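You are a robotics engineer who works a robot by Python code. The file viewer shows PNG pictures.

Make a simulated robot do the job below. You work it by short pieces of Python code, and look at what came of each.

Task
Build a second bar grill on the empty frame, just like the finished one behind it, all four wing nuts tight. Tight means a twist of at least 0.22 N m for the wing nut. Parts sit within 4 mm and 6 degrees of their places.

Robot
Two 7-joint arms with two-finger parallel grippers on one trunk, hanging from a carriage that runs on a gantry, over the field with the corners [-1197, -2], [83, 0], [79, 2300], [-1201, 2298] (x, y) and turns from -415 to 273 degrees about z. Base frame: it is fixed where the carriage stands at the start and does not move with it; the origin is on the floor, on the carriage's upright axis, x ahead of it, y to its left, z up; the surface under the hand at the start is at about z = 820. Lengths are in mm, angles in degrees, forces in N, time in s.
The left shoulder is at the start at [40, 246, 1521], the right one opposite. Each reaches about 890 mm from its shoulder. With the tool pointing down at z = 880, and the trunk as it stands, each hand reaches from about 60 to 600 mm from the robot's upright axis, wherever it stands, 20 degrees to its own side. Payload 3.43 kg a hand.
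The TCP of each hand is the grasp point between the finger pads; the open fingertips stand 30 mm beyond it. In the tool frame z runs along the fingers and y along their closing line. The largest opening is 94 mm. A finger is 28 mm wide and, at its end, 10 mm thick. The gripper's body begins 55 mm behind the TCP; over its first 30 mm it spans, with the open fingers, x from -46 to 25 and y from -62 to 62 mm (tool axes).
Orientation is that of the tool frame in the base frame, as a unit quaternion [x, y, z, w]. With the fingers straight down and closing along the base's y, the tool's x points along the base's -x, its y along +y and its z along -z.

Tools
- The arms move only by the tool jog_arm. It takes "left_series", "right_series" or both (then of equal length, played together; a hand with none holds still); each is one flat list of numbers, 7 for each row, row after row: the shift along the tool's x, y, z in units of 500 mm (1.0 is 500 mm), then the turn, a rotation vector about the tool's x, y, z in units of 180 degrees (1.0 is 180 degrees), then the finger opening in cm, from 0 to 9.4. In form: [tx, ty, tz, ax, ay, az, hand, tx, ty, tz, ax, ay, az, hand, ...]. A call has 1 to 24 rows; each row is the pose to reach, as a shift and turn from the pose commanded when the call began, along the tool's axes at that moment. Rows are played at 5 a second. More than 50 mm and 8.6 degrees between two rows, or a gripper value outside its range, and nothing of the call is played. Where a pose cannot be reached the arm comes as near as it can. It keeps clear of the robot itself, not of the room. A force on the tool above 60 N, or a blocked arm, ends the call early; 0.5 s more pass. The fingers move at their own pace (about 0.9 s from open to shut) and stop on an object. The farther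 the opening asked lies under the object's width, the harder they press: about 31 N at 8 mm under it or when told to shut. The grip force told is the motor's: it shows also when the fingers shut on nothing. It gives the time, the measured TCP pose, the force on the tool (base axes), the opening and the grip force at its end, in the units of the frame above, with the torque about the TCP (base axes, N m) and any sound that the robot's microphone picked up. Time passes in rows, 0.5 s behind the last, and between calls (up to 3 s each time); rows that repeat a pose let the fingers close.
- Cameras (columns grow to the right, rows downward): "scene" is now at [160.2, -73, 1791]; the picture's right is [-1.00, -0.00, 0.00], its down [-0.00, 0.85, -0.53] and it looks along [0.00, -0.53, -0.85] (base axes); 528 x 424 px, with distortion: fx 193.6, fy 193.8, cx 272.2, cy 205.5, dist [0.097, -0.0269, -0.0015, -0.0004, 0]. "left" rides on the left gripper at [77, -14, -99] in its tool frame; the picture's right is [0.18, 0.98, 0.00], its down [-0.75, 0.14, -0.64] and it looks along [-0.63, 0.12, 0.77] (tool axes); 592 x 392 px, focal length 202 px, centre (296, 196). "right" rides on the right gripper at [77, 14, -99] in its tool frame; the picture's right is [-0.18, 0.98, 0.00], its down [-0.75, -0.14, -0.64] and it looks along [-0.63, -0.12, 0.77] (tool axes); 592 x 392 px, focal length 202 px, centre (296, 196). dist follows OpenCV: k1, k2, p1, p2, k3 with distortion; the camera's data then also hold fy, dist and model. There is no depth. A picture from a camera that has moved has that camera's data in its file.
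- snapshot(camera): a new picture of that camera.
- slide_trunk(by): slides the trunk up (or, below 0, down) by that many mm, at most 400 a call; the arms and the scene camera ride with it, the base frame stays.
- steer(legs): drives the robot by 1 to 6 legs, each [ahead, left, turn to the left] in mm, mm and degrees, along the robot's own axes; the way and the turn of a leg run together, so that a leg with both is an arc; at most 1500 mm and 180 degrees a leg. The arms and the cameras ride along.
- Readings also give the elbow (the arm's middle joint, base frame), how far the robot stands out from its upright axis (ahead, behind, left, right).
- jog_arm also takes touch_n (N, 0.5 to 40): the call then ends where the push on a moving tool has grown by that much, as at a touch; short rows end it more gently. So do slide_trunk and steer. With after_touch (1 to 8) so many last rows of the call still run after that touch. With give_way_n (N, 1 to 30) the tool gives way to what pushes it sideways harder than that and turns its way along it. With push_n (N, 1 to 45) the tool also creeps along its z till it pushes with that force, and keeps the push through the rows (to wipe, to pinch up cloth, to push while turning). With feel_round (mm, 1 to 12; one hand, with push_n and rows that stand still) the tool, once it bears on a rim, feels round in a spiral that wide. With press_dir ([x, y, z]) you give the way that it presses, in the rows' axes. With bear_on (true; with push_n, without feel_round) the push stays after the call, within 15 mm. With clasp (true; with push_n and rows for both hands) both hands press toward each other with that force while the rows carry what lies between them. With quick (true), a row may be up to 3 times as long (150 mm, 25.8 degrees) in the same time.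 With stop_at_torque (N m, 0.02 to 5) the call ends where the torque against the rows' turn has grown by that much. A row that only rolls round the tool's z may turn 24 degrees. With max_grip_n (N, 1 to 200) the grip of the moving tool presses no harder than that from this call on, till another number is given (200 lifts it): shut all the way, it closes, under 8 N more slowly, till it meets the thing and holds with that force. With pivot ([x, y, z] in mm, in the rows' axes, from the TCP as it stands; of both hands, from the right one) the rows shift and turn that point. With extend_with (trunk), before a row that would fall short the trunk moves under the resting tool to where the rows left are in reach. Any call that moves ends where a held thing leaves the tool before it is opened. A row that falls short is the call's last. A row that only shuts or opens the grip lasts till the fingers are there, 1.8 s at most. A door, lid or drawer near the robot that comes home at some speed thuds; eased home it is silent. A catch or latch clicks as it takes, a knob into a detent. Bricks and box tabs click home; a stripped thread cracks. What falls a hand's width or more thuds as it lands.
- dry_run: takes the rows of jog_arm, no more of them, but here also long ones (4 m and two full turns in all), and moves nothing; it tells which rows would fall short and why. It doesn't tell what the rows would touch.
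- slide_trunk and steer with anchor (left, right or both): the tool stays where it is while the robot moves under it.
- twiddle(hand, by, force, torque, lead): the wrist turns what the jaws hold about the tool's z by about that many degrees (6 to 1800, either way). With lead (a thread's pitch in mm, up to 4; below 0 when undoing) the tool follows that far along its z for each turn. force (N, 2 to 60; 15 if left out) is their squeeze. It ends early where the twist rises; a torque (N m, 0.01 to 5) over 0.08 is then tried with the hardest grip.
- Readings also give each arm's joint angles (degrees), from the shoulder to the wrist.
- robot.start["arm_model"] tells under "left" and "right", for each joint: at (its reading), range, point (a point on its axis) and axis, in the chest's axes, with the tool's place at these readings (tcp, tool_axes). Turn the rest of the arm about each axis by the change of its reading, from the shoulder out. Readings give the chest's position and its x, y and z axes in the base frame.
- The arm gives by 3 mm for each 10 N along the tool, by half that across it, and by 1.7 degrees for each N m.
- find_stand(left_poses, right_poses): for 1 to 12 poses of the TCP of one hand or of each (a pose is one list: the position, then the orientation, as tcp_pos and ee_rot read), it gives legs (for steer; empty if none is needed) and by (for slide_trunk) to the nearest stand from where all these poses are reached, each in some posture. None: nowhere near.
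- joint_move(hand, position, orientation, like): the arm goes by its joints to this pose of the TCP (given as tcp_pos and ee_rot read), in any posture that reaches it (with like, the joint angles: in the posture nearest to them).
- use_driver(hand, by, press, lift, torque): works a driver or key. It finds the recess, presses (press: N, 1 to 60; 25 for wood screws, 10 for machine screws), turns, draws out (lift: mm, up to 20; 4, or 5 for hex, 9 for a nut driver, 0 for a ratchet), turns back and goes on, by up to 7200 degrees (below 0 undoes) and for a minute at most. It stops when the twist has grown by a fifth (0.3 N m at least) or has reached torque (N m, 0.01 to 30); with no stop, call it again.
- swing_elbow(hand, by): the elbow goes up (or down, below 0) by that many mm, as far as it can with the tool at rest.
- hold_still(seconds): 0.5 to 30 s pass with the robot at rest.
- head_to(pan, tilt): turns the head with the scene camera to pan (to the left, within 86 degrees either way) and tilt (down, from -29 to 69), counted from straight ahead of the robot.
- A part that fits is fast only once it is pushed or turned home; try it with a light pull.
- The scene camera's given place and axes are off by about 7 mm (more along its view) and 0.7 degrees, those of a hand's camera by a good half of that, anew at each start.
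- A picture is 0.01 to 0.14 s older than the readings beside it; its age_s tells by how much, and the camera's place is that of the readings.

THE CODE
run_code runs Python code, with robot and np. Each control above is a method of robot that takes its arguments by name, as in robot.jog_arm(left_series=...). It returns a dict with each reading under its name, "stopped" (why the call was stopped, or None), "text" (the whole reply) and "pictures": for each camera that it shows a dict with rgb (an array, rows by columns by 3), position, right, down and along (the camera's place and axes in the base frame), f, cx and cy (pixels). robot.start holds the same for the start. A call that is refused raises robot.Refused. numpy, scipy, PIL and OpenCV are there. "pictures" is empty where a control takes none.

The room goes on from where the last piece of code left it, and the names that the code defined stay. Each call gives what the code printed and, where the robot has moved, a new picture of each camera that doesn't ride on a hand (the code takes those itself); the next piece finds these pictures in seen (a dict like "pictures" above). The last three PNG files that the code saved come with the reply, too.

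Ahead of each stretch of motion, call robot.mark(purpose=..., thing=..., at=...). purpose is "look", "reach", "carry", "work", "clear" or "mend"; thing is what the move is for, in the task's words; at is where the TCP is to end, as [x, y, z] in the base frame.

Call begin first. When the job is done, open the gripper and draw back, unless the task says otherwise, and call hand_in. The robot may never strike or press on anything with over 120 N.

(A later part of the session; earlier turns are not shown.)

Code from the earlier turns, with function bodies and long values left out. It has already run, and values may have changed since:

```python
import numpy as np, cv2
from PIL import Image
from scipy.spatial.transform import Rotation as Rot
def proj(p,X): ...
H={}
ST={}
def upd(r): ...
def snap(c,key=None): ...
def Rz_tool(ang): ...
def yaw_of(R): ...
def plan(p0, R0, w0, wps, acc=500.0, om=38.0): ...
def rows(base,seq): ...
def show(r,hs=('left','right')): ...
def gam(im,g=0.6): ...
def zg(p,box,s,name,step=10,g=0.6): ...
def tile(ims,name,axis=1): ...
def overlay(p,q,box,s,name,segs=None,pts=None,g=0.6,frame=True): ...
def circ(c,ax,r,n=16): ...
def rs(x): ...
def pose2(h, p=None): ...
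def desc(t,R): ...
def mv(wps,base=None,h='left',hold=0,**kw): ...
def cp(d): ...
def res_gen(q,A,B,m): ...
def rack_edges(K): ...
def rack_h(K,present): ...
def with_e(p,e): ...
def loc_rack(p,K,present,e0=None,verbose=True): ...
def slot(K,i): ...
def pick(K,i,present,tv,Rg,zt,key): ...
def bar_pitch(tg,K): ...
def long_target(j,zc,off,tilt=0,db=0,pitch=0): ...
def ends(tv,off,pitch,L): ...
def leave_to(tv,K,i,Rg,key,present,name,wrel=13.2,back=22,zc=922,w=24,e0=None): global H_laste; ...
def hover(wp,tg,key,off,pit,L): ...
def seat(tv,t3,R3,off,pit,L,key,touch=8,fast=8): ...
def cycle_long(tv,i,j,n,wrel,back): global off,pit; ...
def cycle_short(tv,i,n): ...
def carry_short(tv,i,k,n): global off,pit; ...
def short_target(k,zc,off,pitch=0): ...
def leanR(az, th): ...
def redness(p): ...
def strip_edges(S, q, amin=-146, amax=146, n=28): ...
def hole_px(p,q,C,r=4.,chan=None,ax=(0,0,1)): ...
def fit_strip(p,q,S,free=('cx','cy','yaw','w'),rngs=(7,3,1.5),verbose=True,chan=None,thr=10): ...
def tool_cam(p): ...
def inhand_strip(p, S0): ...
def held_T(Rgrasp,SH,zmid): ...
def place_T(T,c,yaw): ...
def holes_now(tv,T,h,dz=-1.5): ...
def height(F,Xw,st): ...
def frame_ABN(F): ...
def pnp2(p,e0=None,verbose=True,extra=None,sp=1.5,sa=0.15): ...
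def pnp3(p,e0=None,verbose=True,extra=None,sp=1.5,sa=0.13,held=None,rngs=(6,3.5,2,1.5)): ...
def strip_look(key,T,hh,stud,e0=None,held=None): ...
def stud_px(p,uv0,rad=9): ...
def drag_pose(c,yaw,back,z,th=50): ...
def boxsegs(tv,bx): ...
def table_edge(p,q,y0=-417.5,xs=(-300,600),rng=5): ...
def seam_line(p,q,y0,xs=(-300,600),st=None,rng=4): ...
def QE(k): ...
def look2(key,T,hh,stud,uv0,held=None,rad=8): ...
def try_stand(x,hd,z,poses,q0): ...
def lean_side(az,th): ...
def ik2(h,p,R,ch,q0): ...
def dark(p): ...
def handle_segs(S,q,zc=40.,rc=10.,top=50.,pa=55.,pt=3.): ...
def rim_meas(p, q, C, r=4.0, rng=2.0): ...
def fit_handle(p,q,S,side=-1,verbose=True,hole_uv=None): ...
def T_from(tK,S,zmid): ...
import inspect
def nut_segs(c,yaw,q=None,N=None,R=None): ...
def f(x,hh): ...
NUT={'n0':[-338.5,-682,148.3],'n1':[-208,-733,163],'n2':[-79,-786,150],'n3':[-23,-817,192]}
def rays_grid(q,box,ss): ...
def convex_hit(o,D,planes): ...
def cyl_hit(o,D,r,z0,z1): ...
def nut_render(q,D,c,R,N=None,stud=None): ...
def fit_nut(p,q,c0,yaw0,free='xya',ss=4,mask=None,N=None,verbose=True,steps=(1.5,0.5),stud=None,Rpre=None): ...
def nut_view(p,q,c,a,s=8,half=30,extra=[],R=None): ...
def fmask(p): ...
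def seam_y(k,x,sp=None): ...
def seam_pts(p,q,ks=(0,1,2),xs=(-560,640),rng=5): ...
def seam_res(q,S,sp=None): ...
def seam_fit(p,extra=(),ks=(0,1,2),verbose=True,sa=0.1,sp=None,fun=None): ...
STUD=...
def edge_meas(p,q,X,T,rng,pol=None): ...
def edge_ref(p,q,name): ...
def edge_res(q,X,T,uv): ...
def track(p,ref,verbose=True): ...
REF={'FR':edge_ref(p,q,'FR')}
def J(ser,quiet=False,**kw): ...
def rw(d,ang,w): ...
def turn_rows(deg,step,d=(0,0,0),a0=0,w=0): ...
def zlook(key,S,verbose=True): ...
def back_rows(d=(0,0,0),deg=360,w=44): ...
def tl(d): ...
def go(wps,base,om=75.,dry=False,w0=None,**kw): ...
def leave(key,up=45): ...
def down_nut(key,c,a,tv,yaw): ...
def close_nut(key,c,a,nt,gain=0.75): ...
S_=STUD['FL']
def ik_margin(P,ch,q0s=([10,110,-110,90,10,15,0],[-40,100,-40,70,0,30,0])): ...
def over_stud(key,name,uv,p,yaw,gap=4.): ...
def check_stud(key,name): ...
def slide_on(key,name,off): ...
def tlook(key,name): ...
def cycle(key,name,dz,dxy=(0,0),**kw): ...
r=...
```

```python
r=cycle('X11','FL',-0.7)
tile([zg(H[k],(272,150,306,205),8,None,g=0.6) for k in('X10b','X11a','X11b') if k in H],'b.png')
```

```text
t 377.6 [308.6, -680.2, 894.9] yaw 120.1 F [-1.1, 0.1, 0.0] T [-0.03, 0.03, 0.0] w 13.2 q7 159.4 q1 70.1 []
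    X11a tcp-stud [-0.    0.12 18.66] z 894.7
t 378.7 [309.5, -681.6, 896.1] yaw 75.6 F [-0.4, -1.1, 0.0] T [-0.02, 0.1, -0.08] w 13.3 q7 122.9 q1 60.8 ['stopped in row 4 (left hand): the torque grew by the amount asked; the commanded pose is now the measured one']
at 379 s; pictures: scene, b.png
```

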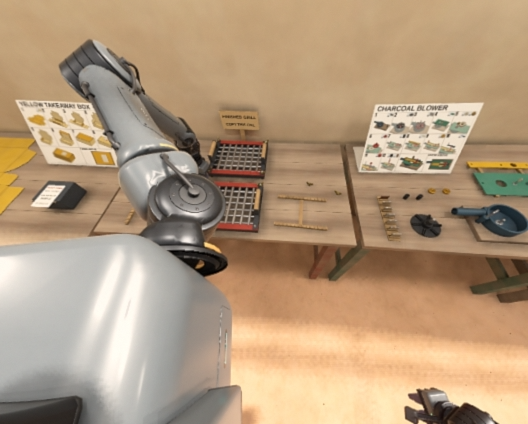

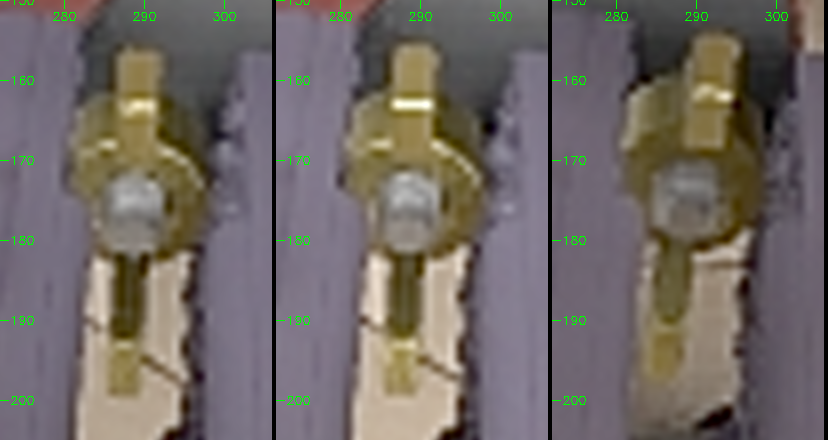

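```python
r=J(turn_rows(27,3),stop_at_torque=0.48)
p=snap('left','X12')
tile([zg(H[k],(272,150,306,205),10,None,g=0.6) for k in('X11b','X12')],'b.png')
```

```text
t 380.9 [309.6, -681.3, 896.1] yaw 53.7 F [-0.2, -0.4, -0.8] T [-0.09, -0.03, -0.16] w 12.7 q7 105.2 q1 55.9 ['stopped in row 9 (left hand): the torque grew by the amount asked; the commanded pose is now the measured one']
at 381 s; pictures: scene, b.png
```

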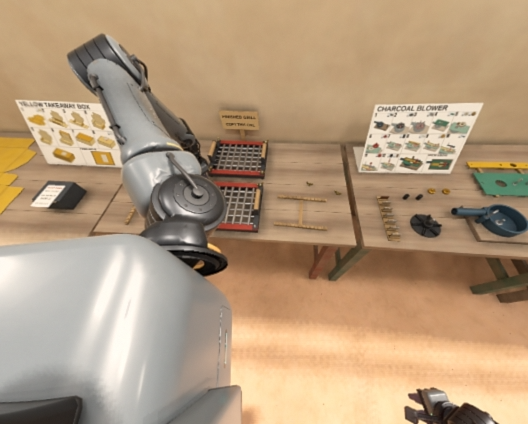

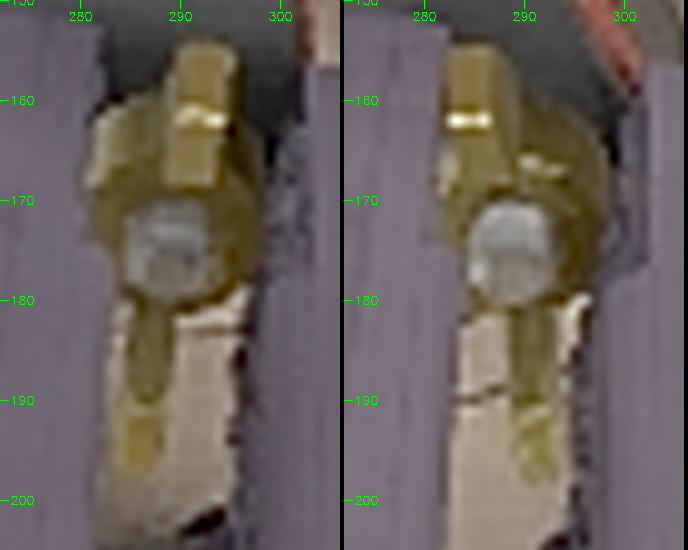

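```python
r=J(turn_rows(5,1.7)+rw((0,0,0),5,0),stop_at_torque=0.8)
p=snap('left','X13')
tile([zg(H[k],(272,150,306,205),10,None,g=0.6) for k in('X12','X13')],'b.png')
```

```text
t 382.2 [309.6, -681.3, 896.1] yaw 50.1 F [-0.5, 1.2, 2.2] T [-0.18, 0.17, 0.42] w 12.7 q7 102.1 q1 55.1 []
at 382 s; pictures: scene, b.png
```

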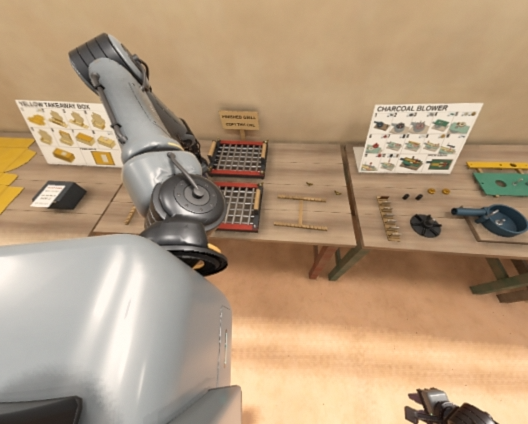

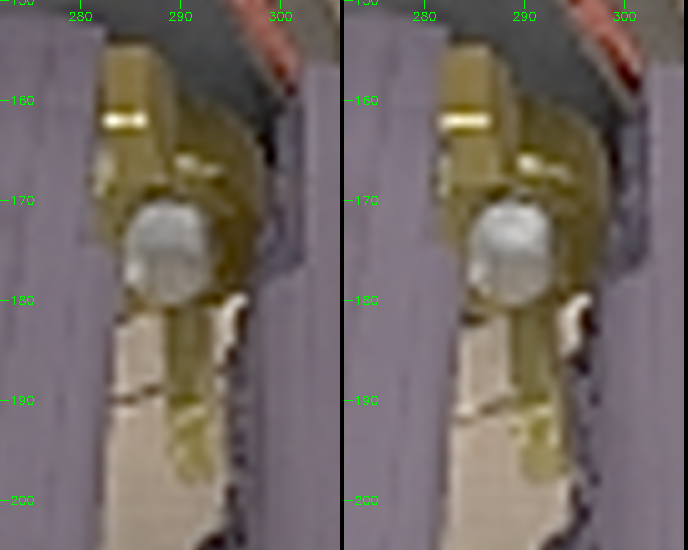

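```python
b=leave('X14')
x,y,a=NUT['n1']; Rn=Rz_tool(a+180)
W=[dict(p=[270,-690,968],R=Rz_tool(42),v=220,b=30),dict(p=[x+60,y+5,962],R=Rz_tool(a+186),v=330,b=60),dict(p=[x,y,885],R=Rn,w=32,v=160)]
go(W+[dict(p=[x,y,851])],b,dry=True)
def seat_check(p,name,ang):
    q,tv=track(p,REF[name],verbose=False); S=STUD[name]
    c,a=fit_nut(p,q,[S[0],S[1],860.5],ang,free='xyza',mask=fmask(p),stud=S,steps=(1.0,0.4),verbose=False)
    c2,a2=fit_nut(p,q,[S[0],S[1],860.5],a,free='za',mask=fmask(p),stud=S,steps=(1.0,0.4),verbose=False)
    print(name,'free',(c-S).round(2),'on axis z %.2f yaw %.1f'%(c2[2],a2)); return nut_view(p,q,c2,a2,8,32,extra=circ(S,[0,0,1],2.2))
H['X14']['held']=[];H['W21']['held']=[]
tile([seat_check(H['X14'],'FL',70),seat_check(H['W21'],'FR',210)],'a.png')
```

```text
t=383.9 stopped=None
 left: [308.5, -681.5, 940.7] yaw 49.18 zax [-0.01 -0.  ] F[-0.5, 0.1, -0.2] T[0.02, -0.02, 0.0] w 33.8 g 0.0 q[47.7, 127.7, -126.5, 92.3, -17.1, 22.2, 100.5] el[275.9, -504.1, 1440.6]
  >> left joints allow a turn about the tool's z of: [310.0, -100.0]
every row is in reach
FL free [  0.33   0.01 -14.34] on axis z 861.27 yaw 69.8
FR free [  0.9    0.02 -14.7 ] on axis z 863.32 yaw 210.0
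at 384 s; pictures: scene, a.png
```

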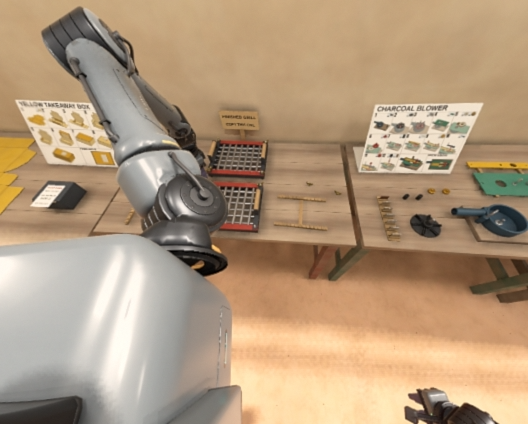

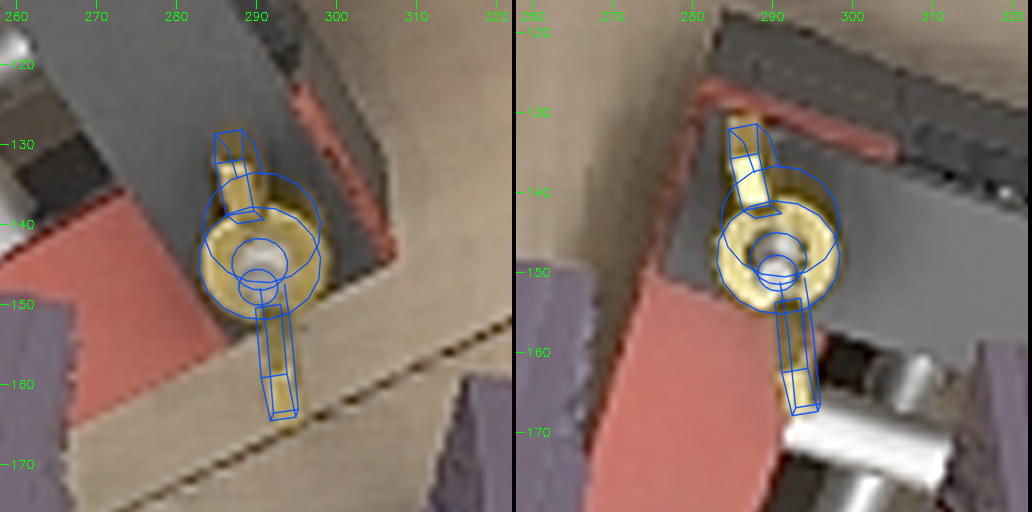

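```python
robot.mark(purpose='reach',thing='wing nut',at=[x,y,852])
r=go(W,b)
p=snap('left','Y1'); p['held']=[]; q,tv=seam_fit(p); print(desc(*tv))
c,a=fit_nut(p,q,[x,y,820.2],a,mask=fmask(p),steps=(2.5,1.0,0.4)); print('nut in tool',tv[1].inv().apply(c-tv[0]))
tile([nut_view(p,q,c,a,8,40)],'a.png')
Image.fromarray(cv2.resize(gam(p['rgb'],0.7),None,fx=2,fy=2,interpolation=cv2.INTER_CUBIC)).save('b.png')
```

```text
t=387.0 stopped=None
 left: [-209.3, -724.0, 883.1] yaw -18.06 zax [ 0. -0.] F[0.2, 0.1, -0.1] T[0.01, 0.0, -0.03] w 31.6 g 0.0 q[40.1, 66.4, -45.6, 50.1, -76.2, -11.8, 36.9] el[12.7, -565.3, 1222.1]
  >> left joints allow a turn about the tool's z of: [220.0, -140.0]
  seams [55, 35, 83] mad 0.13 e [ 1.08  1.8   1.35  0.05 -0.15 -0.05] sd [1.1  0.25 0.13] dz vs reading 1.27 cost 5.4
[-210.12 -723.55  884.1 ] yaw -18.14 lean [0.2  0.05]
  nut [-203.5  -729.62  820.2 ] 163.4 rms 11.0
nut in tool [ 7.99  3.84 63.91]
at 387 s; pictures: scene, a.png, b.png
```

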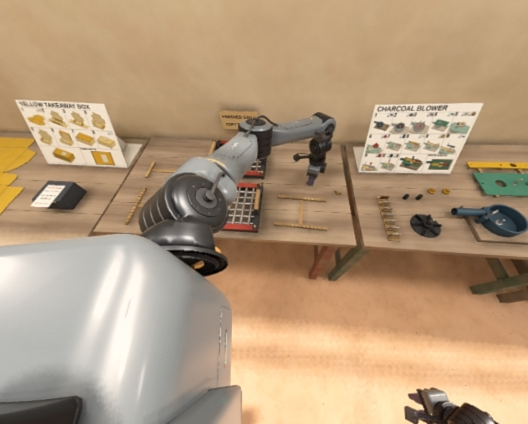

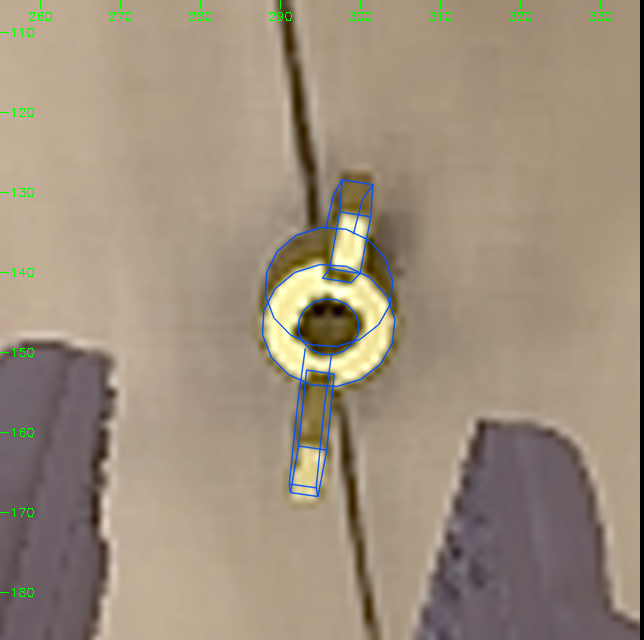

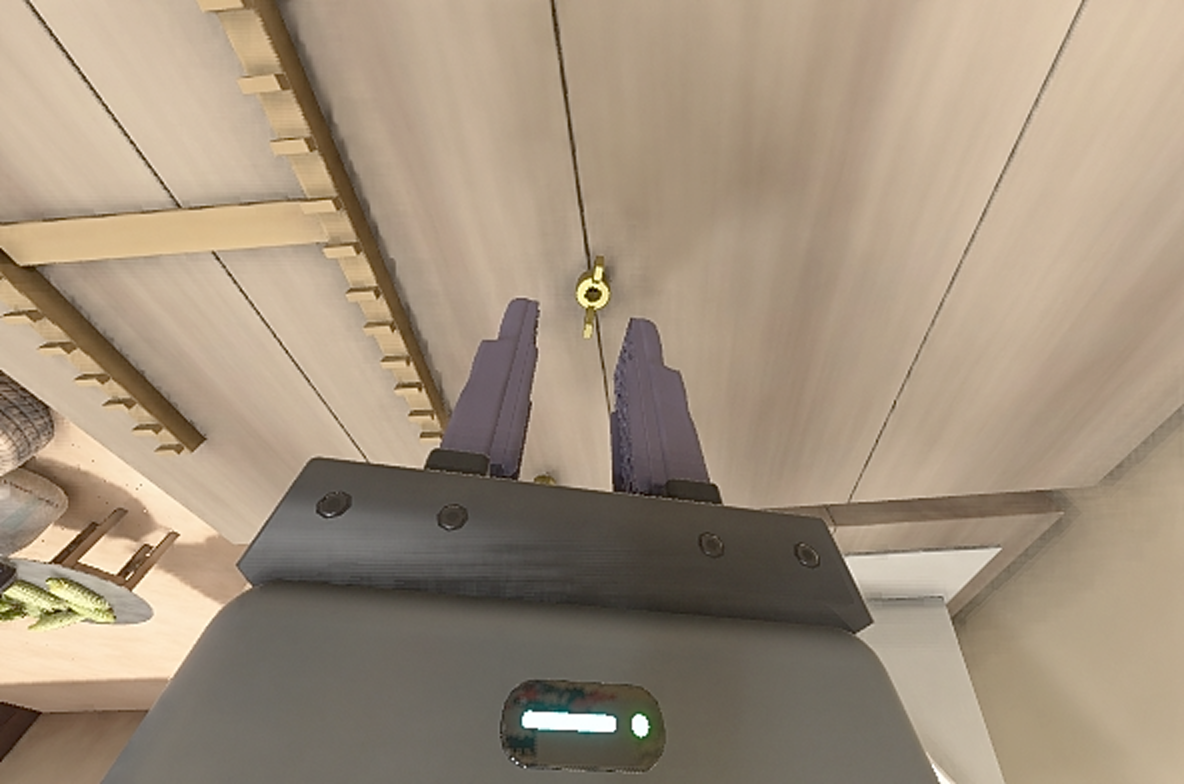

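```python
r=mv([dict(p=[c[0],c[1],851.5],R=Rz_tool(a+180))],base=tv,dry=True)
if 'every row' in r['text']:
    CMD,c,a,nt=down_nut('Y2',c,a,tv,a+180)
```

```text
every row is in reach
t=388.6 stopped=None
 left: [-203.3, -730.1, 852.0] yaw -16.21 zax [-0.  0.] F[0.1, -0.2, -0.2] T[-0.01, 0.0, 0.0] w 29.1 g 0.0 q[39.0, 63.6, -46.5, 43.8, -72.1, -10.6, 34.2] el[3.8, -558.8, 1209.2]
  >> left joints allow a turn about the tool's z of: [230.0, -150.0]
  seams [39, 47, 76] mad 0.10 e [ 0.3   2.53  0.06 -0.01 -0.11 -0.08] sd [1.1  0.17 0.12] dz vs reading 0.10 cost 4.1
[-203.41 -729.55  851.98] yaw -16.22 lean [-0.15  0.1 ]
  nut [-203.01 -729.65  820.2 ] 163.5 rms 10.5
nut in tool [ 0.51  0.02 31.78]
at 389 s; pictures: scene, a.png
```

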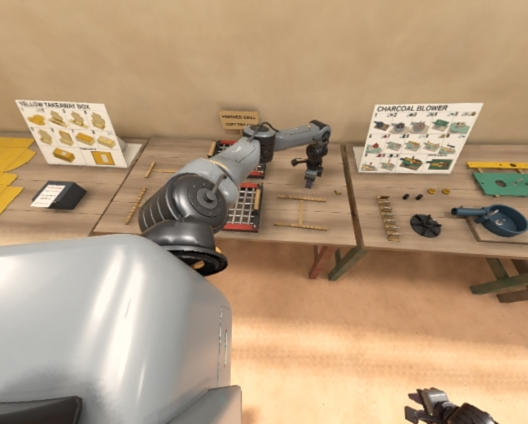

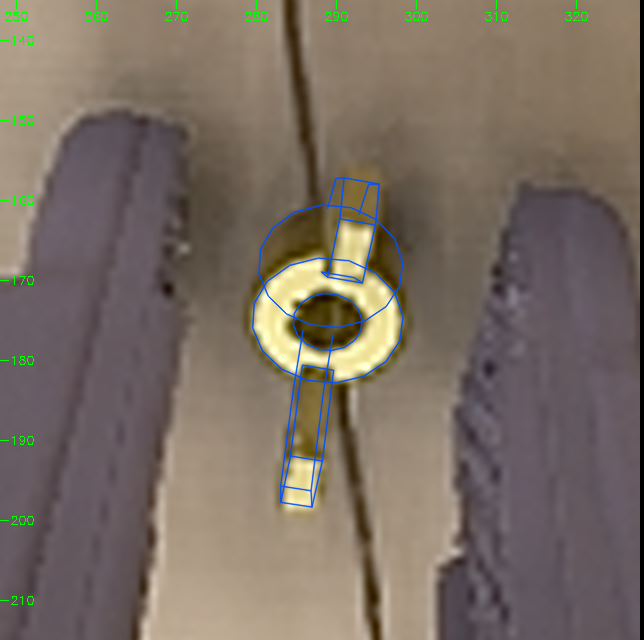

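```python
tv,NT=close_nut('Y3',c,a,nt); NT[1]=0
def carryW(tv,S,ys,gap=30):
    Rs=Rz_tool(ys); tS=S+[0,0,gap]-Rs.apply(NT); y0=yaw_of(tv[1]); y0=y0+360*round((-17-y0)/360); u=(tS-tv[0])*[1,1,0]; L=np.linalg.norm(u); u/=L
    a=tv[0]+u*40; a[2]=972; b=tS-u*25; b[2]=972
    return [dict(p=tv[0]+[0,0,45],R=tv[1],v=150,b=20),dict(p=a,R=Rz_tool(y0+0.12*(ys-y0)),v=200,b=40),dict(p=b,R=Rz_tool(ys-0.06*(ys-y0)),v=300,b=25),dict(p=tS,R=Rs,v=100)]
for name in('NL','NR'):
  for ys in(150,135,120,105,90):
    W=carryW(tv,STUD[name],ys); s=plan(*tv,0,W,om=75); tS=W[-1]['p']; s=[s[i] for i in np.round(np.linspace(1,len(s)-1,9)).astype(int)]
    s+=[(tS-[0,0,43],Rz_tool(ys-k*45),0) for k in range(9)]
    try: print(name,ys,robot.dry_run(left_series=rows(tv,s))['text'][:260])
    except robot.Refused as e: print(name,ys,e)
```

```text
t 389.1 [-203.2, -730.1, 851.9] yaw -16.2 F [-0.6, 0.3, -0.1] T [0.02, 0.01, -0.01] w 13.2 q7 34.2 q1 39.0 []
  seams [38, 25, 76] mad 0.09 e [ 0.34  2.43  0.02 -0.02 -0.12 -0.07] sd [1.1  0.17 0.11] dz vs reading 0.05 cost 3.1
[-203.33 -729.68  851.81] yaw -16.22 lean [-0.13  0.09]
  nut [-203.   -729.56  820.2 ] 163.7 rms 13.8
nut in tool [ 0.36 -0.18 31.61]
NL 150 left hand would fall short: row 7, 8, 9, 10, 11, 18 (row 7: joint 2, 7 at its end (1 is at the shoulder); short by 35.0 mm and 10.0 degrees; another posture of the arm reaches the last pose; with extend_with the robot looks for a place from which the rows are 
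NL 135 every row is in reach
NL 120 every row is in reach
NL 105 left hand would fall short: row 17, 18 (row 17: joint 2, 3, 7 at its end (1 is at the shoulder); short by 0.0 mm and 14.0 degrees; another posture of the arm reaches the last pose; with extend_with the robot looks for a place from which the rows are in reach)
NL 90 every row is in reach
NR 150 left hand would fall short: row 6, 7, 8, 9, 10, 11, 12, 18 (row 6: joint 5, 7 at its end (1 is at the shoulder); short by 32.0 mm and 14.0 degrees; another posture of the arm reaches the last pose; with extend_with the robot looks for a place from which the ro
NR 135 left hand would fall short: row 6, 7, 8, 9, 10, 11, 18 (row 6: joint 5, 7 at its end (1 is at the shoulder); short by 37.0 mm and 15.0 degrees; another posture of the arm reaches the last pose; with extend_with the robot looks for a place from which the rows a
NR 120 left hand would fall short: row 6, 7, 8, 9, 10, 11, 18 (row 6: joint 7 at its end (1 is at the shoulder); short by 25.0 mm and 9.0 degrees; another posture of the arm reaches the last pose; with extend_with the robot looks for a place from which the rows are i
NR 105 left hand would fall short: row 7, 8, 9, 10, 11, 17, 18 (row 7: joint 5, 7 at its end (1 is at the shoulder); short by 43.0 mm and 14.0 degrees; another posture of the arm reaches the last pose; with extend_with the robot looks for a place from which the rows 
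NR 90 left hand would fall short: row 8, 9, 17, 18 (row 8: joint 5, 7 at its end (1 is at the shoulder); short by 36.0 mm and 7.0 degrees; another posture of the arm reaches the last pose; with extend_with the robot looks for a place from which the rows are in reach
at 389 s; pictures: scene, a.png
```

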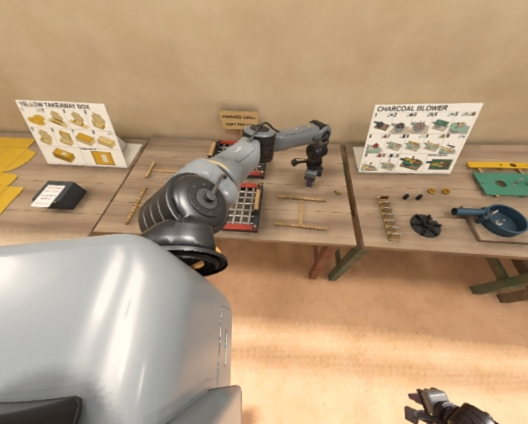

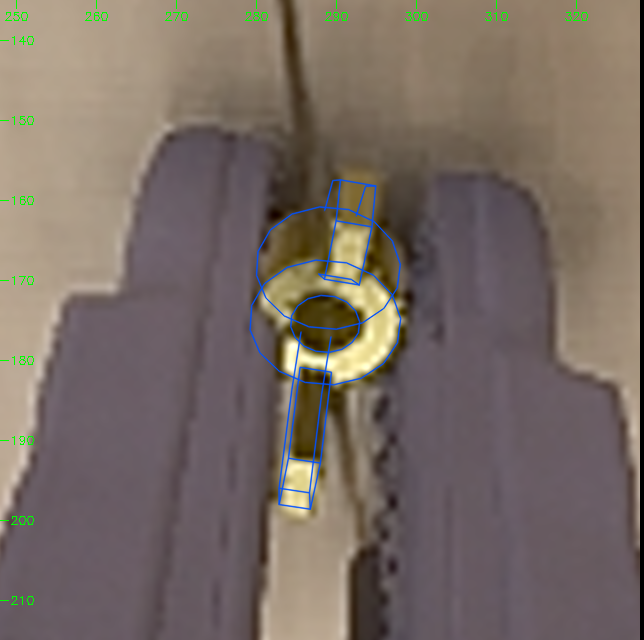

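```python
S_=STUD['NL']; W=carryW(tv,S_,122,gap=28)
r=go(W,tv,dry=True)
if 'every row' in r['text']:
    robot.mark(purpose='carry',thing='wing nut',at=list(S_+[0,0,21.5]))
    go(W,tv)
    p=snap('left','Y4'); p['held']=[]; q,tv=seam_fit(p); print(desc(*tv),proj(q,S_))
    sg=circ(S_,[0,0,1],2.2)+circ(S_-[0,0,15.7],[0,0,1],4)
    tile([overlay(p,q,(0,0,592,392),2,None,sg,g=0.7)],'a.png'); tile([zg(p,(268,120,318,180),11,None),overlay(p,q,(268,120,318,180),11,None,sg,frame=False)],'b.png')
```

```text
every row is in reach
t=392.9 stopped=None
 left: [308.6, -459.8, 936.2] yaw 121.85 zax [ 0. -0.] F[0.2, 0.0, -0.9] T[0.0, -0.02, 0.0] w 13.2 g 30.9 q[36.8, 131.9, -146.1, 126.2, 9.3, -3.4, 167.3] el[269.1, -485.1, 1483.2]
  >> left joints allow a turn about the tool's z of: [350.0, -10.0]
  seams [0, 0, 0] mad 0.00 e [ 0.05  0.04 -0.01  0.    0.    0.  ] sd [1.1 1.1 1.1] dz vs reading 0.00 cost 0.0
[ 308.55 -459.84  936.21] yaw 121.78 lean [ 0.   -0.02] [291.44 148.05]
at 393 s; pictures: scene, a.png, b.png
```

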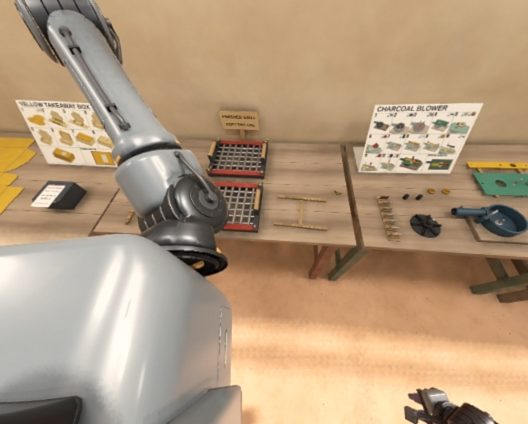

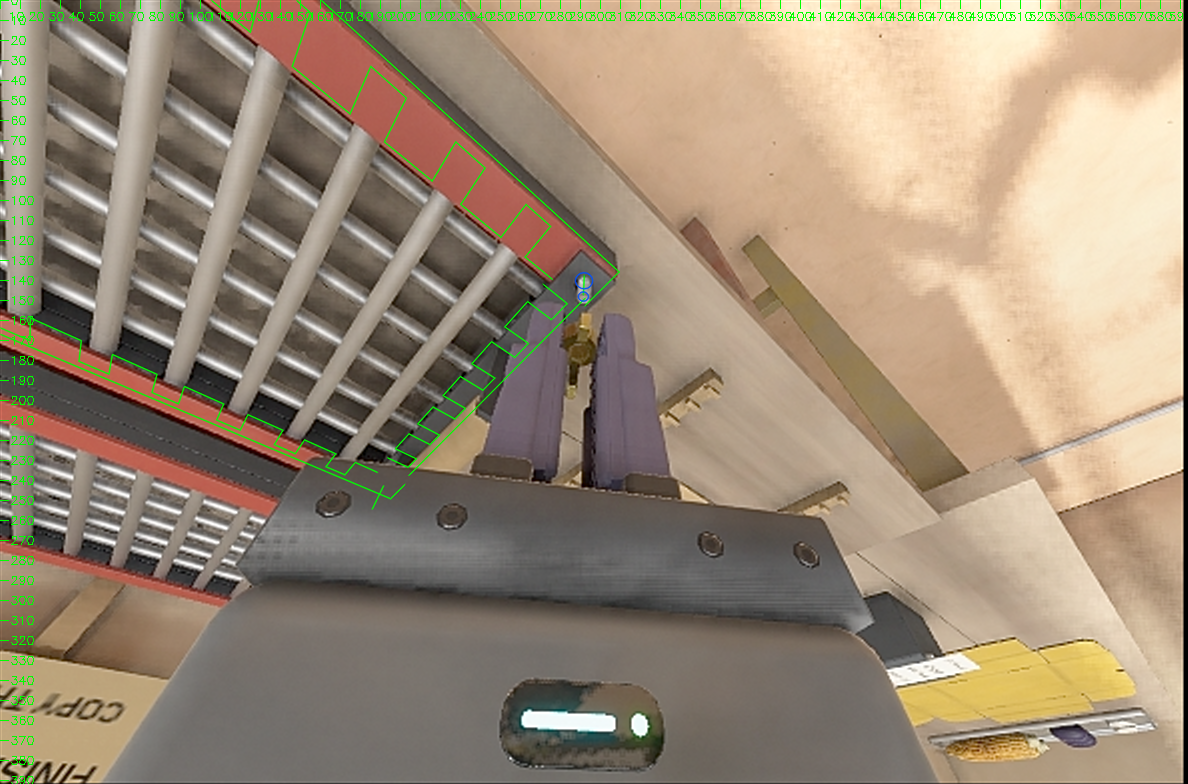

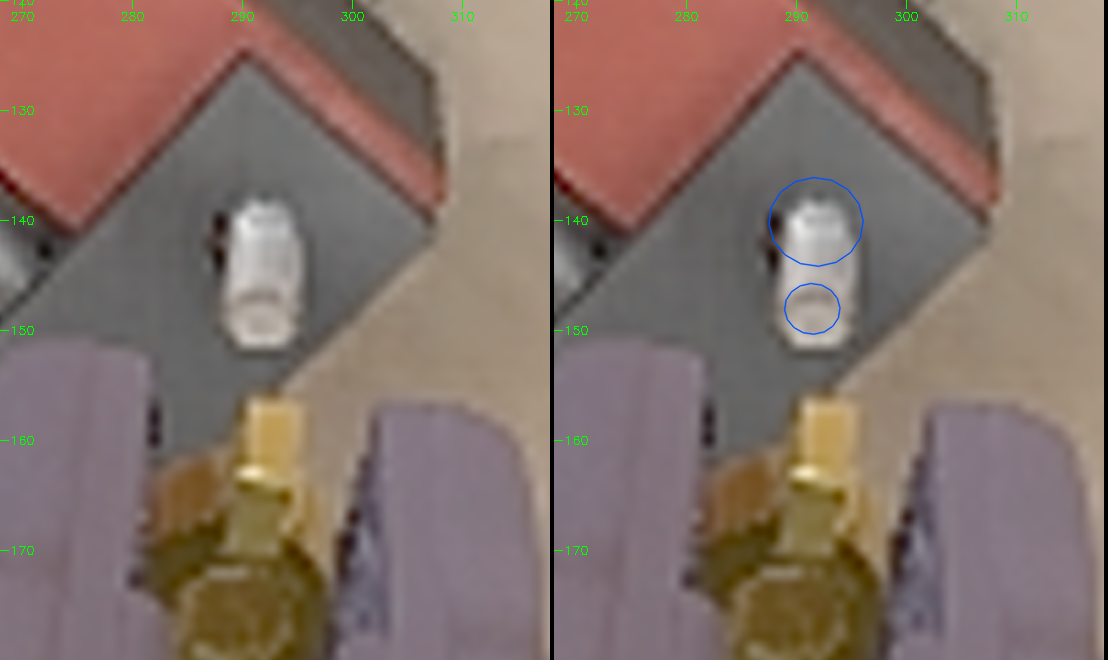

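```python
src=inspect.getsource(seam_fit).replace("(e[:3]-d0)/1.1","(e[:3]-d0-ZP[0])/ZP[1]")
ZP=(np.array([0,0,-0.4]),np.array([1.3,1.3,0.55])); exec(src)
off=over_stud('Y5','NL',(291.6,149.3),p,124)
print(robot.dry_run(left_series=rw((0,0,15),0,0)+turn_rows(360,23.9,(0,0,15)))['text'])
```

```text
seams [0, 0, 0] mad 0.00 e [-0.62  0.58 -0.49  0.01  0.01 -0.  ] sd [0.44 0.46 0.54] dz vs reading -0.48 cost 0.3
t=394.2 stopped=None
 left: [308.6, -456.3, 913.4] yaw 124.05 zax [-0. -0.] F[0.1, -0.2, -0.1] T[-0.03, 0.03, -0.01] w 13.2 g 30.6 q[53.2, 142.2, -146.9, 124.0, -7.4, -5.5, 162.9] el[337.4, -429.0, 1461.9]
  >> left joints allow a turn about the tool's z of: [330.0, -10.0]
  seams [0, 0, 0] mad 0.00 e [ 1.31  1.14 -0.11  0.05 -0.02 -0.03] sd [0.39 0.37 0.5 ] dz vs reading -0.90 cost 10.3
  edges 3 46 mad 0.28
[ 308.27 -456.21  911.69] yaw 124.06 lean [-0.   -0.21] nut base - stud tip [0.75 0.62 4.08]
left hand would fall short: row 16, 17 (row 16: joint 2, 3, 7 at its end (1 is at the shoulder); short by 2.0 mm and 4.0 degrees; another posture of the arm reaches the last pose; with extend_with the robot looks for a place from which the rows are in reach)
at 394 s; pictures: scene, b.png
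```

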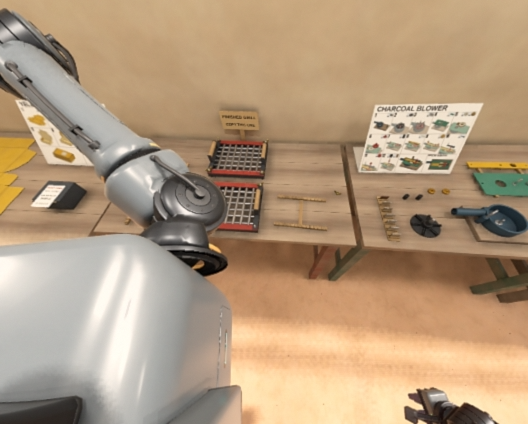

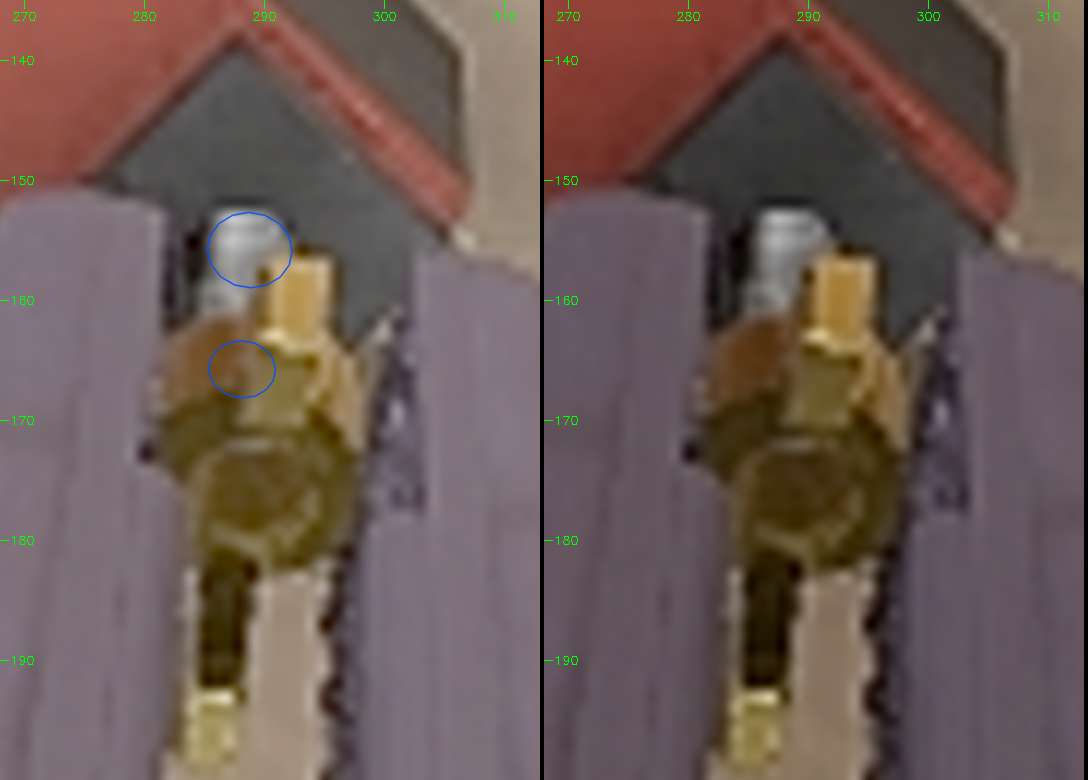

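```python
base=pose2('left'); bx,by,hd=ST['robot x, y, heading']
def emu(S,dz,dh,ys,dx=0,span=360,back=True):
    Rr=Rot.from_euler('z',-dh,degrees=True); P=np.array([bx,by,0])+Rr.apply(S+[0,0,20]-[bx+dx,by,0])-[0,0,dz]
    y0=ys-dh; s=[(P+[0,0,40],Rz_tool(y0-40),0),(P,Rz_tool(y0),0)]+[(P,Rz_tool(y0-span*k/8),0) for k in range(1,9)]
    o=robot.dry_run(left_series=rows(base,s))['text']; return 'ok' if 'every row' in o else o[o.find('row'):o.find('degrees')].replace(' at its end (1 is at the shoulder)','')
for dz,dh in((0,0),(40,0),(80,0),(0,10),(40,10),(0,20)):
    print('NL',dz,dh,[(ys,emu(STUD['NL'],dz,dh,ys)) for ys in(124,132,140)])
```

```text
NL 0 0 [(124, 'row 6, 7, 8, 9, 10 (row 6: joint 2, 3, 7; short by 1.0 mm and 168.0 '), (132, 'row 7, 8, 9, 10 (row 7: joint 2, 3, 7; short by 0.0 mm and 130.0 '), (140, 'row 2, 7, 8, 9, 10 (row 2: joint 2, 3, 7; short by 3.0 mm and 3.0 ')]
NL 40 0 [(124, 'row 2, 3, 4, 5, 6, 7, 8, 9, 10 (row 2: joint 2, 3; short by 33.0 mm and 32.0 '), (132, 'row 2, 3, 4, 5, 6, 7, 8, 9, 10 (row 2: joint 2, 3; short by 33.0 mm and 32.0 '), (140, 'row 2, 3, 4, 5, 6, 7, 8, 9, 10 (row 2: joint 2, 3; short by 34.0 mm and 32.0 ')]
NL 80 0 [(124, 'row 1, 2, 3, 4, 5, 6, 7, 8, 9, 10 (row 1: joint 2, 3; short by 35.0 mm and 24.0 '), (132, 'row 1, 2, 3, 4, 5, 6, 7, 8, 9, 10 (row 1: joint 2, 3; short by 36.0 mm and 20.0 '), (140, 'row 1, 2, 3, 4, 5, 6, 7, 8, 9, 10 (row 1: joint 2, 3; short by 33.0 mm and 13.0 ')]
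NL 0 10 [(124, 'row 6, 7, 8, 9, 10 (row 6: joint 2, 7; short by 2.0 mm and 167.0 '), (132, 'row 6, 7, 8, 9, 10 (row 6: joint 2, 7; short by 1.0 mm and 174.0 '), (140, 'row 7, 8, 9, 10 (row 7: joint 2, 7; short by 1.0 mm and 138.0 ')]
NL 40 10 [(124, 'row 6, 7, 8, 9, 10 (row 6: joint 2, 7; short by 2.0 mm and 162.0 '), (132, 'row 6, 7, 8, 9, 10 (row 6: joint 2, 7; short by 1.0 mm and 171.0 '), (140, 'row 7, 8, 9, 10 (row 7: joint 2, 7; short by 2.0 mm and 134.0 ')]
NL 0 20 [(124, 'row 6, 7, 8, 9, 10 (row 6: joint 2, 7; short by 1.0 mm and 167.0 '), (132, 'row 6, 7, 8, 9, 10 (row 6: joint 2, 7; short by 1.0 mm and 174.0 '), (140, 'row 2, 6 (row 2: joint 2, 7; short by 3.0 mm and 3.0 ')]
at 394 s; pictures: scene
```

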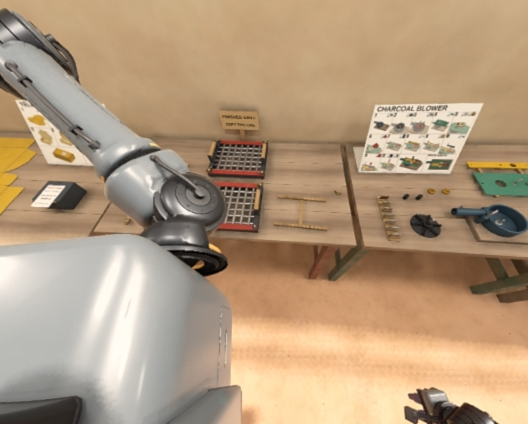

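```python
def emu(S,dz,dh,ys,dx=0,span=360,z=18,cur=124.,pre=100):
    Rr=Rot.from_euler('z',-dh,degrees=True); P=np.array([bx,by,0])+Rr.apply(S+[0,0,z]-[bx+dx,by,0])-[0,0,dz]
    d=base[1].inv().apply(P-base[0]); a0=cur-(ys-dh); ser=[]
    if pre: ser+=rw(d*[0,0,0],pre,0)+rw(d,a0+pre,0)
    ser+=rw(d,a0,0)
    for k in list(range(1,9))+list(range(7,-1,-1)): ser+=rw(d,a0+span*k/8,0)
    try: o=robot.dry_run(left_series=[float(x) for x in ser])['text']
    except robot.Refused:
        o=robot.dry_run(left_series=[float(x) for x in ser[:7*11]])['text']
    return 'ok' if 'every row' in o else o[o.find('row'):o.find('degrees')].replace(' at its end (1 is at the shoulder)','')
for dz,dh in((0,0),(40,0),(-30,0),(0,10),(40,10),(0,20)):
    print('NL',dz,dh,[(ys+dh,emu(STUD['NL'],dz,dh,ys+dh)) for ys in(116,124,132)])
print('direct',[(z,emu(STUD['NL'],0,0,124,span=300,pre=0,z=z)) for z in(22,18)])
```

```text
NL 0 0 [(116, 'row 11, 12 (row 11: joint 2, 3, 7; short by 1.0 mm and 35.0 '), (124, 'row 11, 12 (row 11: joint 2, 3, 7; short by 2.0 mm and 26.0 '), (132, 'row 11, 12 (row 11: joint 2, 3, 7; short by 2.0 mm and 19.0 ')]
NL 40 0 [(116, 'row 2, 3, 4, 5, 6, 7, 8, 9, 10, 11, 12, 13, 14, 15, 16, 17, 18, 19 (row 2: joint 2, 3; short by 38.0 mm and 5.0 '), (124, 'row 2, 3, 4, 5, 6, 7, 8, 9, 10, 11, 12, 13, 14, 15, 16, 17, 18, 19 (row 2: joint 2, 3; short by 38.0 mm and 0.0 '), (132, 'row 2, 3, 4, 5, 6, 7, 8, 9, 10, 11, 12, 13, 14, 15, 16, 17, 18, 19 (row 2: joint 2, 3; short by 38.0 mm and 5.0 ')]
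NL -30 0 [(116, 'row 11 (row 11: joint 3, 7; short by 2.0 mm and 26.0 '), (124, 'row 11, 19 (row 11: joint 3, 7; short by 2.0 mm and 19.0 '), (132, 'row 11 (row 11: joint 3, 7; short by 2.0 mm and 12.0 ')]
NL 0 10 [(126, 'ok'), (134, 'ok'), (142, 'row 3, 19 (row 3: joint 2, 7; short by 1.0 mm and 4.0 ')]
NL 40 10 [(126, 'ok'), (134, 'ok'), (142, 'ok')]
NL 0 20 [(136, 'ok'), (144, 'row 3, 19 (row 3: joint 2, 7; short by 1.0 mm and 6.0 '), (152, 'row 3, 4, 19 (row 3: joint 2, 7; short by 2.0 mm and 14.0 ')]
direct [(22, 'ok'), (18, 'ok')]
at 394 s; pictures: scene
```

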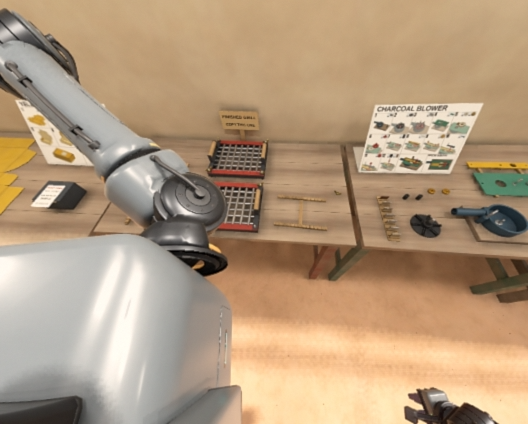

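```python
for dh in(-20,0,12,25):
    for dz in(0,60):
        print('NR',dz,dh,[(ys,emu(STUD['NR'],dz,dh,ys,pre=140)[:60]) for ys in(60,75,90,105,120)])
print('NL',[(ys,emu(STUD['NL'],0,12,ys)) for ys in(124,130,136)])
```

```text
Traceback (most recent call last):
  File "code167", line 3, in <module>
    print('NR',dz,dh,[(ys,emu(STUD['NR'],dz,dh,ys,pre=140)[:60]) for ys in(60,75,90,105,120)])
                          ~~~^^^^^^^^^^^^^^^^^^^^^^^^^^^^^
  File "code166", line 9, in emu
    o=robot.dry_run(left_series=[float(x) for x in ser[:7*11]])['text']
      ~~~~~~~~~~~~~^^^^^^^^^^^^^^^^^^^^^^^^^^^^^^^^^^^^^^^^^^^^
Refused: 2.2444444444444445 is not a number from -2.22222 to 2.22222
at 394 s; pictures: none, as the robot has not moved
```

```python
print('NL',[(ys,emu(STUD['NL'],0,12,ys)) for ys in(124,130,136)])
r=upd(robot.steer(legs=[[0,0,12]],anchor='left',touch_n=5)); show(r,['left']); print(r['robot x, y, heading'],r['chest position'],r['right_tcp_pos'])
off=check_stud('Y6','NL')
print(robot.dry_run(left_series=rw((0,0,20),0,0)+turn_rows(360,45,(0,0,20))+turn_rows(-360,45,(0,0,20),360))['text'])
```

```text
NL [(124, 'ok'), (130, 'ok'), (136, 'ok')]
t=396.6 stopped=None
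 left: [311.2, -455.8, 913.0] yaw 124.31 zax [-0. -0.] F[0.1, -0.1, -0.6] T[0.03, 0.0, 0.01] w 13.2 g 30.7 q[49.6, 132.6, -129.9, 128.6, -16.3, -11.1, 168.6] el[390.2, -424.2, 1452.1]
[74.5, -2.2, -157.9] [76.0, 1.1, 1330.5] [-486.8, -86.8, 789.6]
  seams [1, 0, 0] mad 0.17 e [-0.12  0.39  0.91 -0.04 -0.   -0.03] sd [0.38 0.32 0.46] dz vs reading -0.17 cost 8.6
  edges 3 48 mad 0.20
[ 309.21 -456.15  911.78] yaw 124.24 lean [-0.12 -0.19] nut base - stud tip [1.62 0.68 4.17]
every row is in reach
at 397 s; pictures: scene, b.png
```

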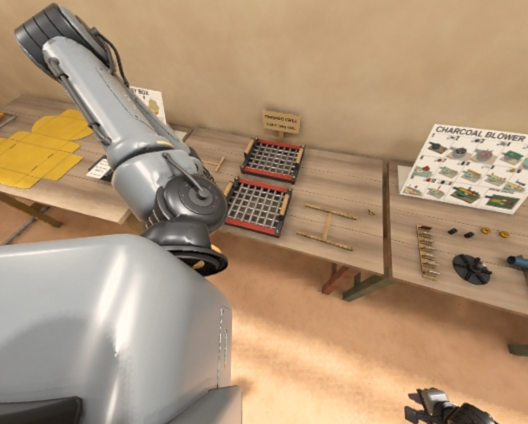

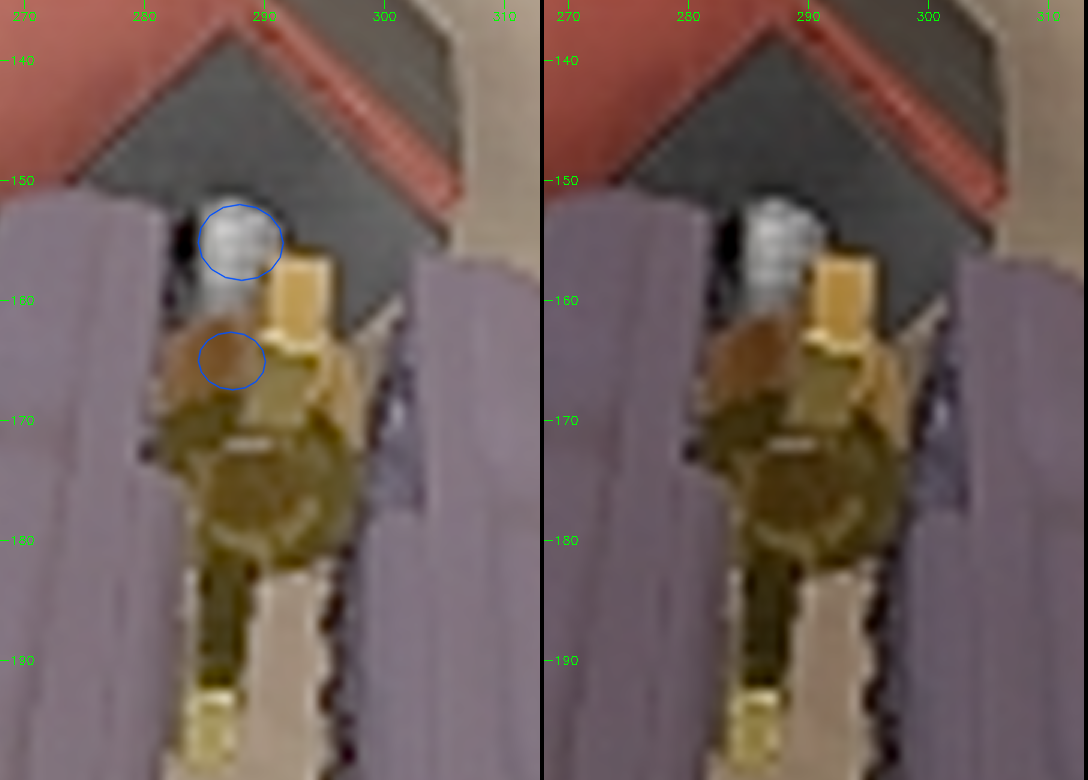

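```python
J(rw(tl([-1.5,-0.6,-1.8]),0,0)); off=check_stud('Y7','NL')
```

```text
t 397.2 [307.4, -457.8, 910.5] yaw 124.3 F [0.3, 0.6, 0.5] T [-0.01, 0.01, 0.0] w 13.2 q7 168.9 q1 49.8 []
  seams [1, 0, 0] mad 0.09 e [ 0.42  0.53  0.23 -0.02  0.01  0.04] sd [0.41 0.32 0.46] dz vs reading -0.18 cost 9.9
  edges 2 49 mad 0.17
[ 307.55 -456.63  909.92] yaw 124.31 lean [ 0.01 -0.18] nut base - stud tip [0.03 0.2  2.31]
at 397 s; pictures: scene, b.png
```

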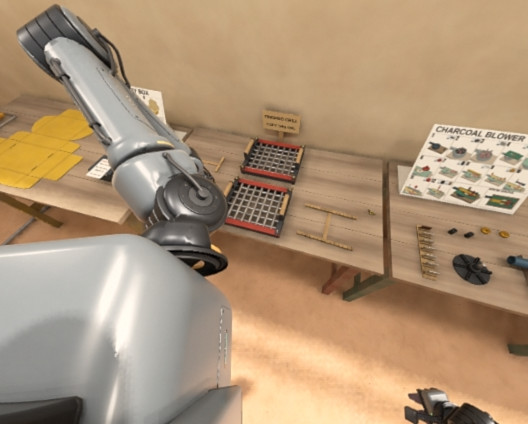

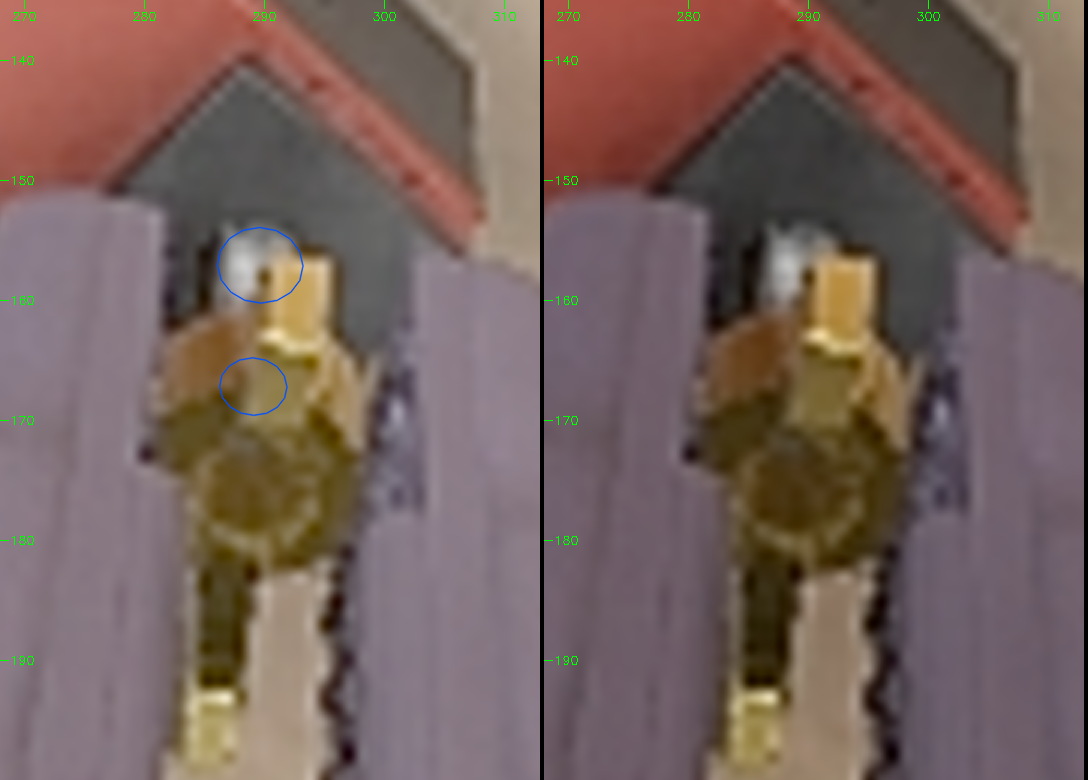

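```python
off=slide_on('Y8','NL',off)
if -11.5<off[2]<-8.5:
    robot.mark(purpose='work',thing='wing nut',at=[float(S_[0]),float(S_[1]),893.])
    r=J(turn_rows(360,18),push_n=3,stop_at_torque=0.18)
    d=tlook('Y9','NL')
    tile([zg(H[k],(272,150,306,205),10,None,g=0.6) for k in('Y8','Y9')],'a.png')
```

```text
t 399.3 [308.7, -457.4, 899.3] yaw 124.3 F [0.1, 0.1, 0.3] T [0.01, -0.01, 0.0] w 13.2 q7 168.9 q1 51.4 ["stopped in row 8 (left hand): the force on the tool changed by as much as was asked; the commanded pose now lies on the row's line, as far along as the tool got"]
  seams [0, 0, 0] mad 0.00 e [ 0.88  0.22  0.7  -0.    0.02  0.03] sd [1.3  0.39 0.51] dz vs reading -0.28 cost 9.9
  edges 0 42 mad 0.26
[ 307.81 -456.63  898.02] yaw 124.29 lean [-0.03 -0.16] nut base - stud tip [ 0.27  0.22 -9.59]
t 403.7 [308.2, -456.5, 898.7] yaw 130.6 F [-0.5, -0.2, 0.1] T [-0.01, 0.01, 0.02] w 13.2 q7 -172.2 q1 -2.5 ['left hand out of reach, approached as far as the arm can: row 20 (row 20: joint 7 at its end (1 is at the shoulder); short by 0.0 mm and 6.0 degrees)']
    Y9 tcp-stud [ 0.05 -1.22 21.39] z 897.4
at 404 s; pictures: scene, b.png, a.png
```

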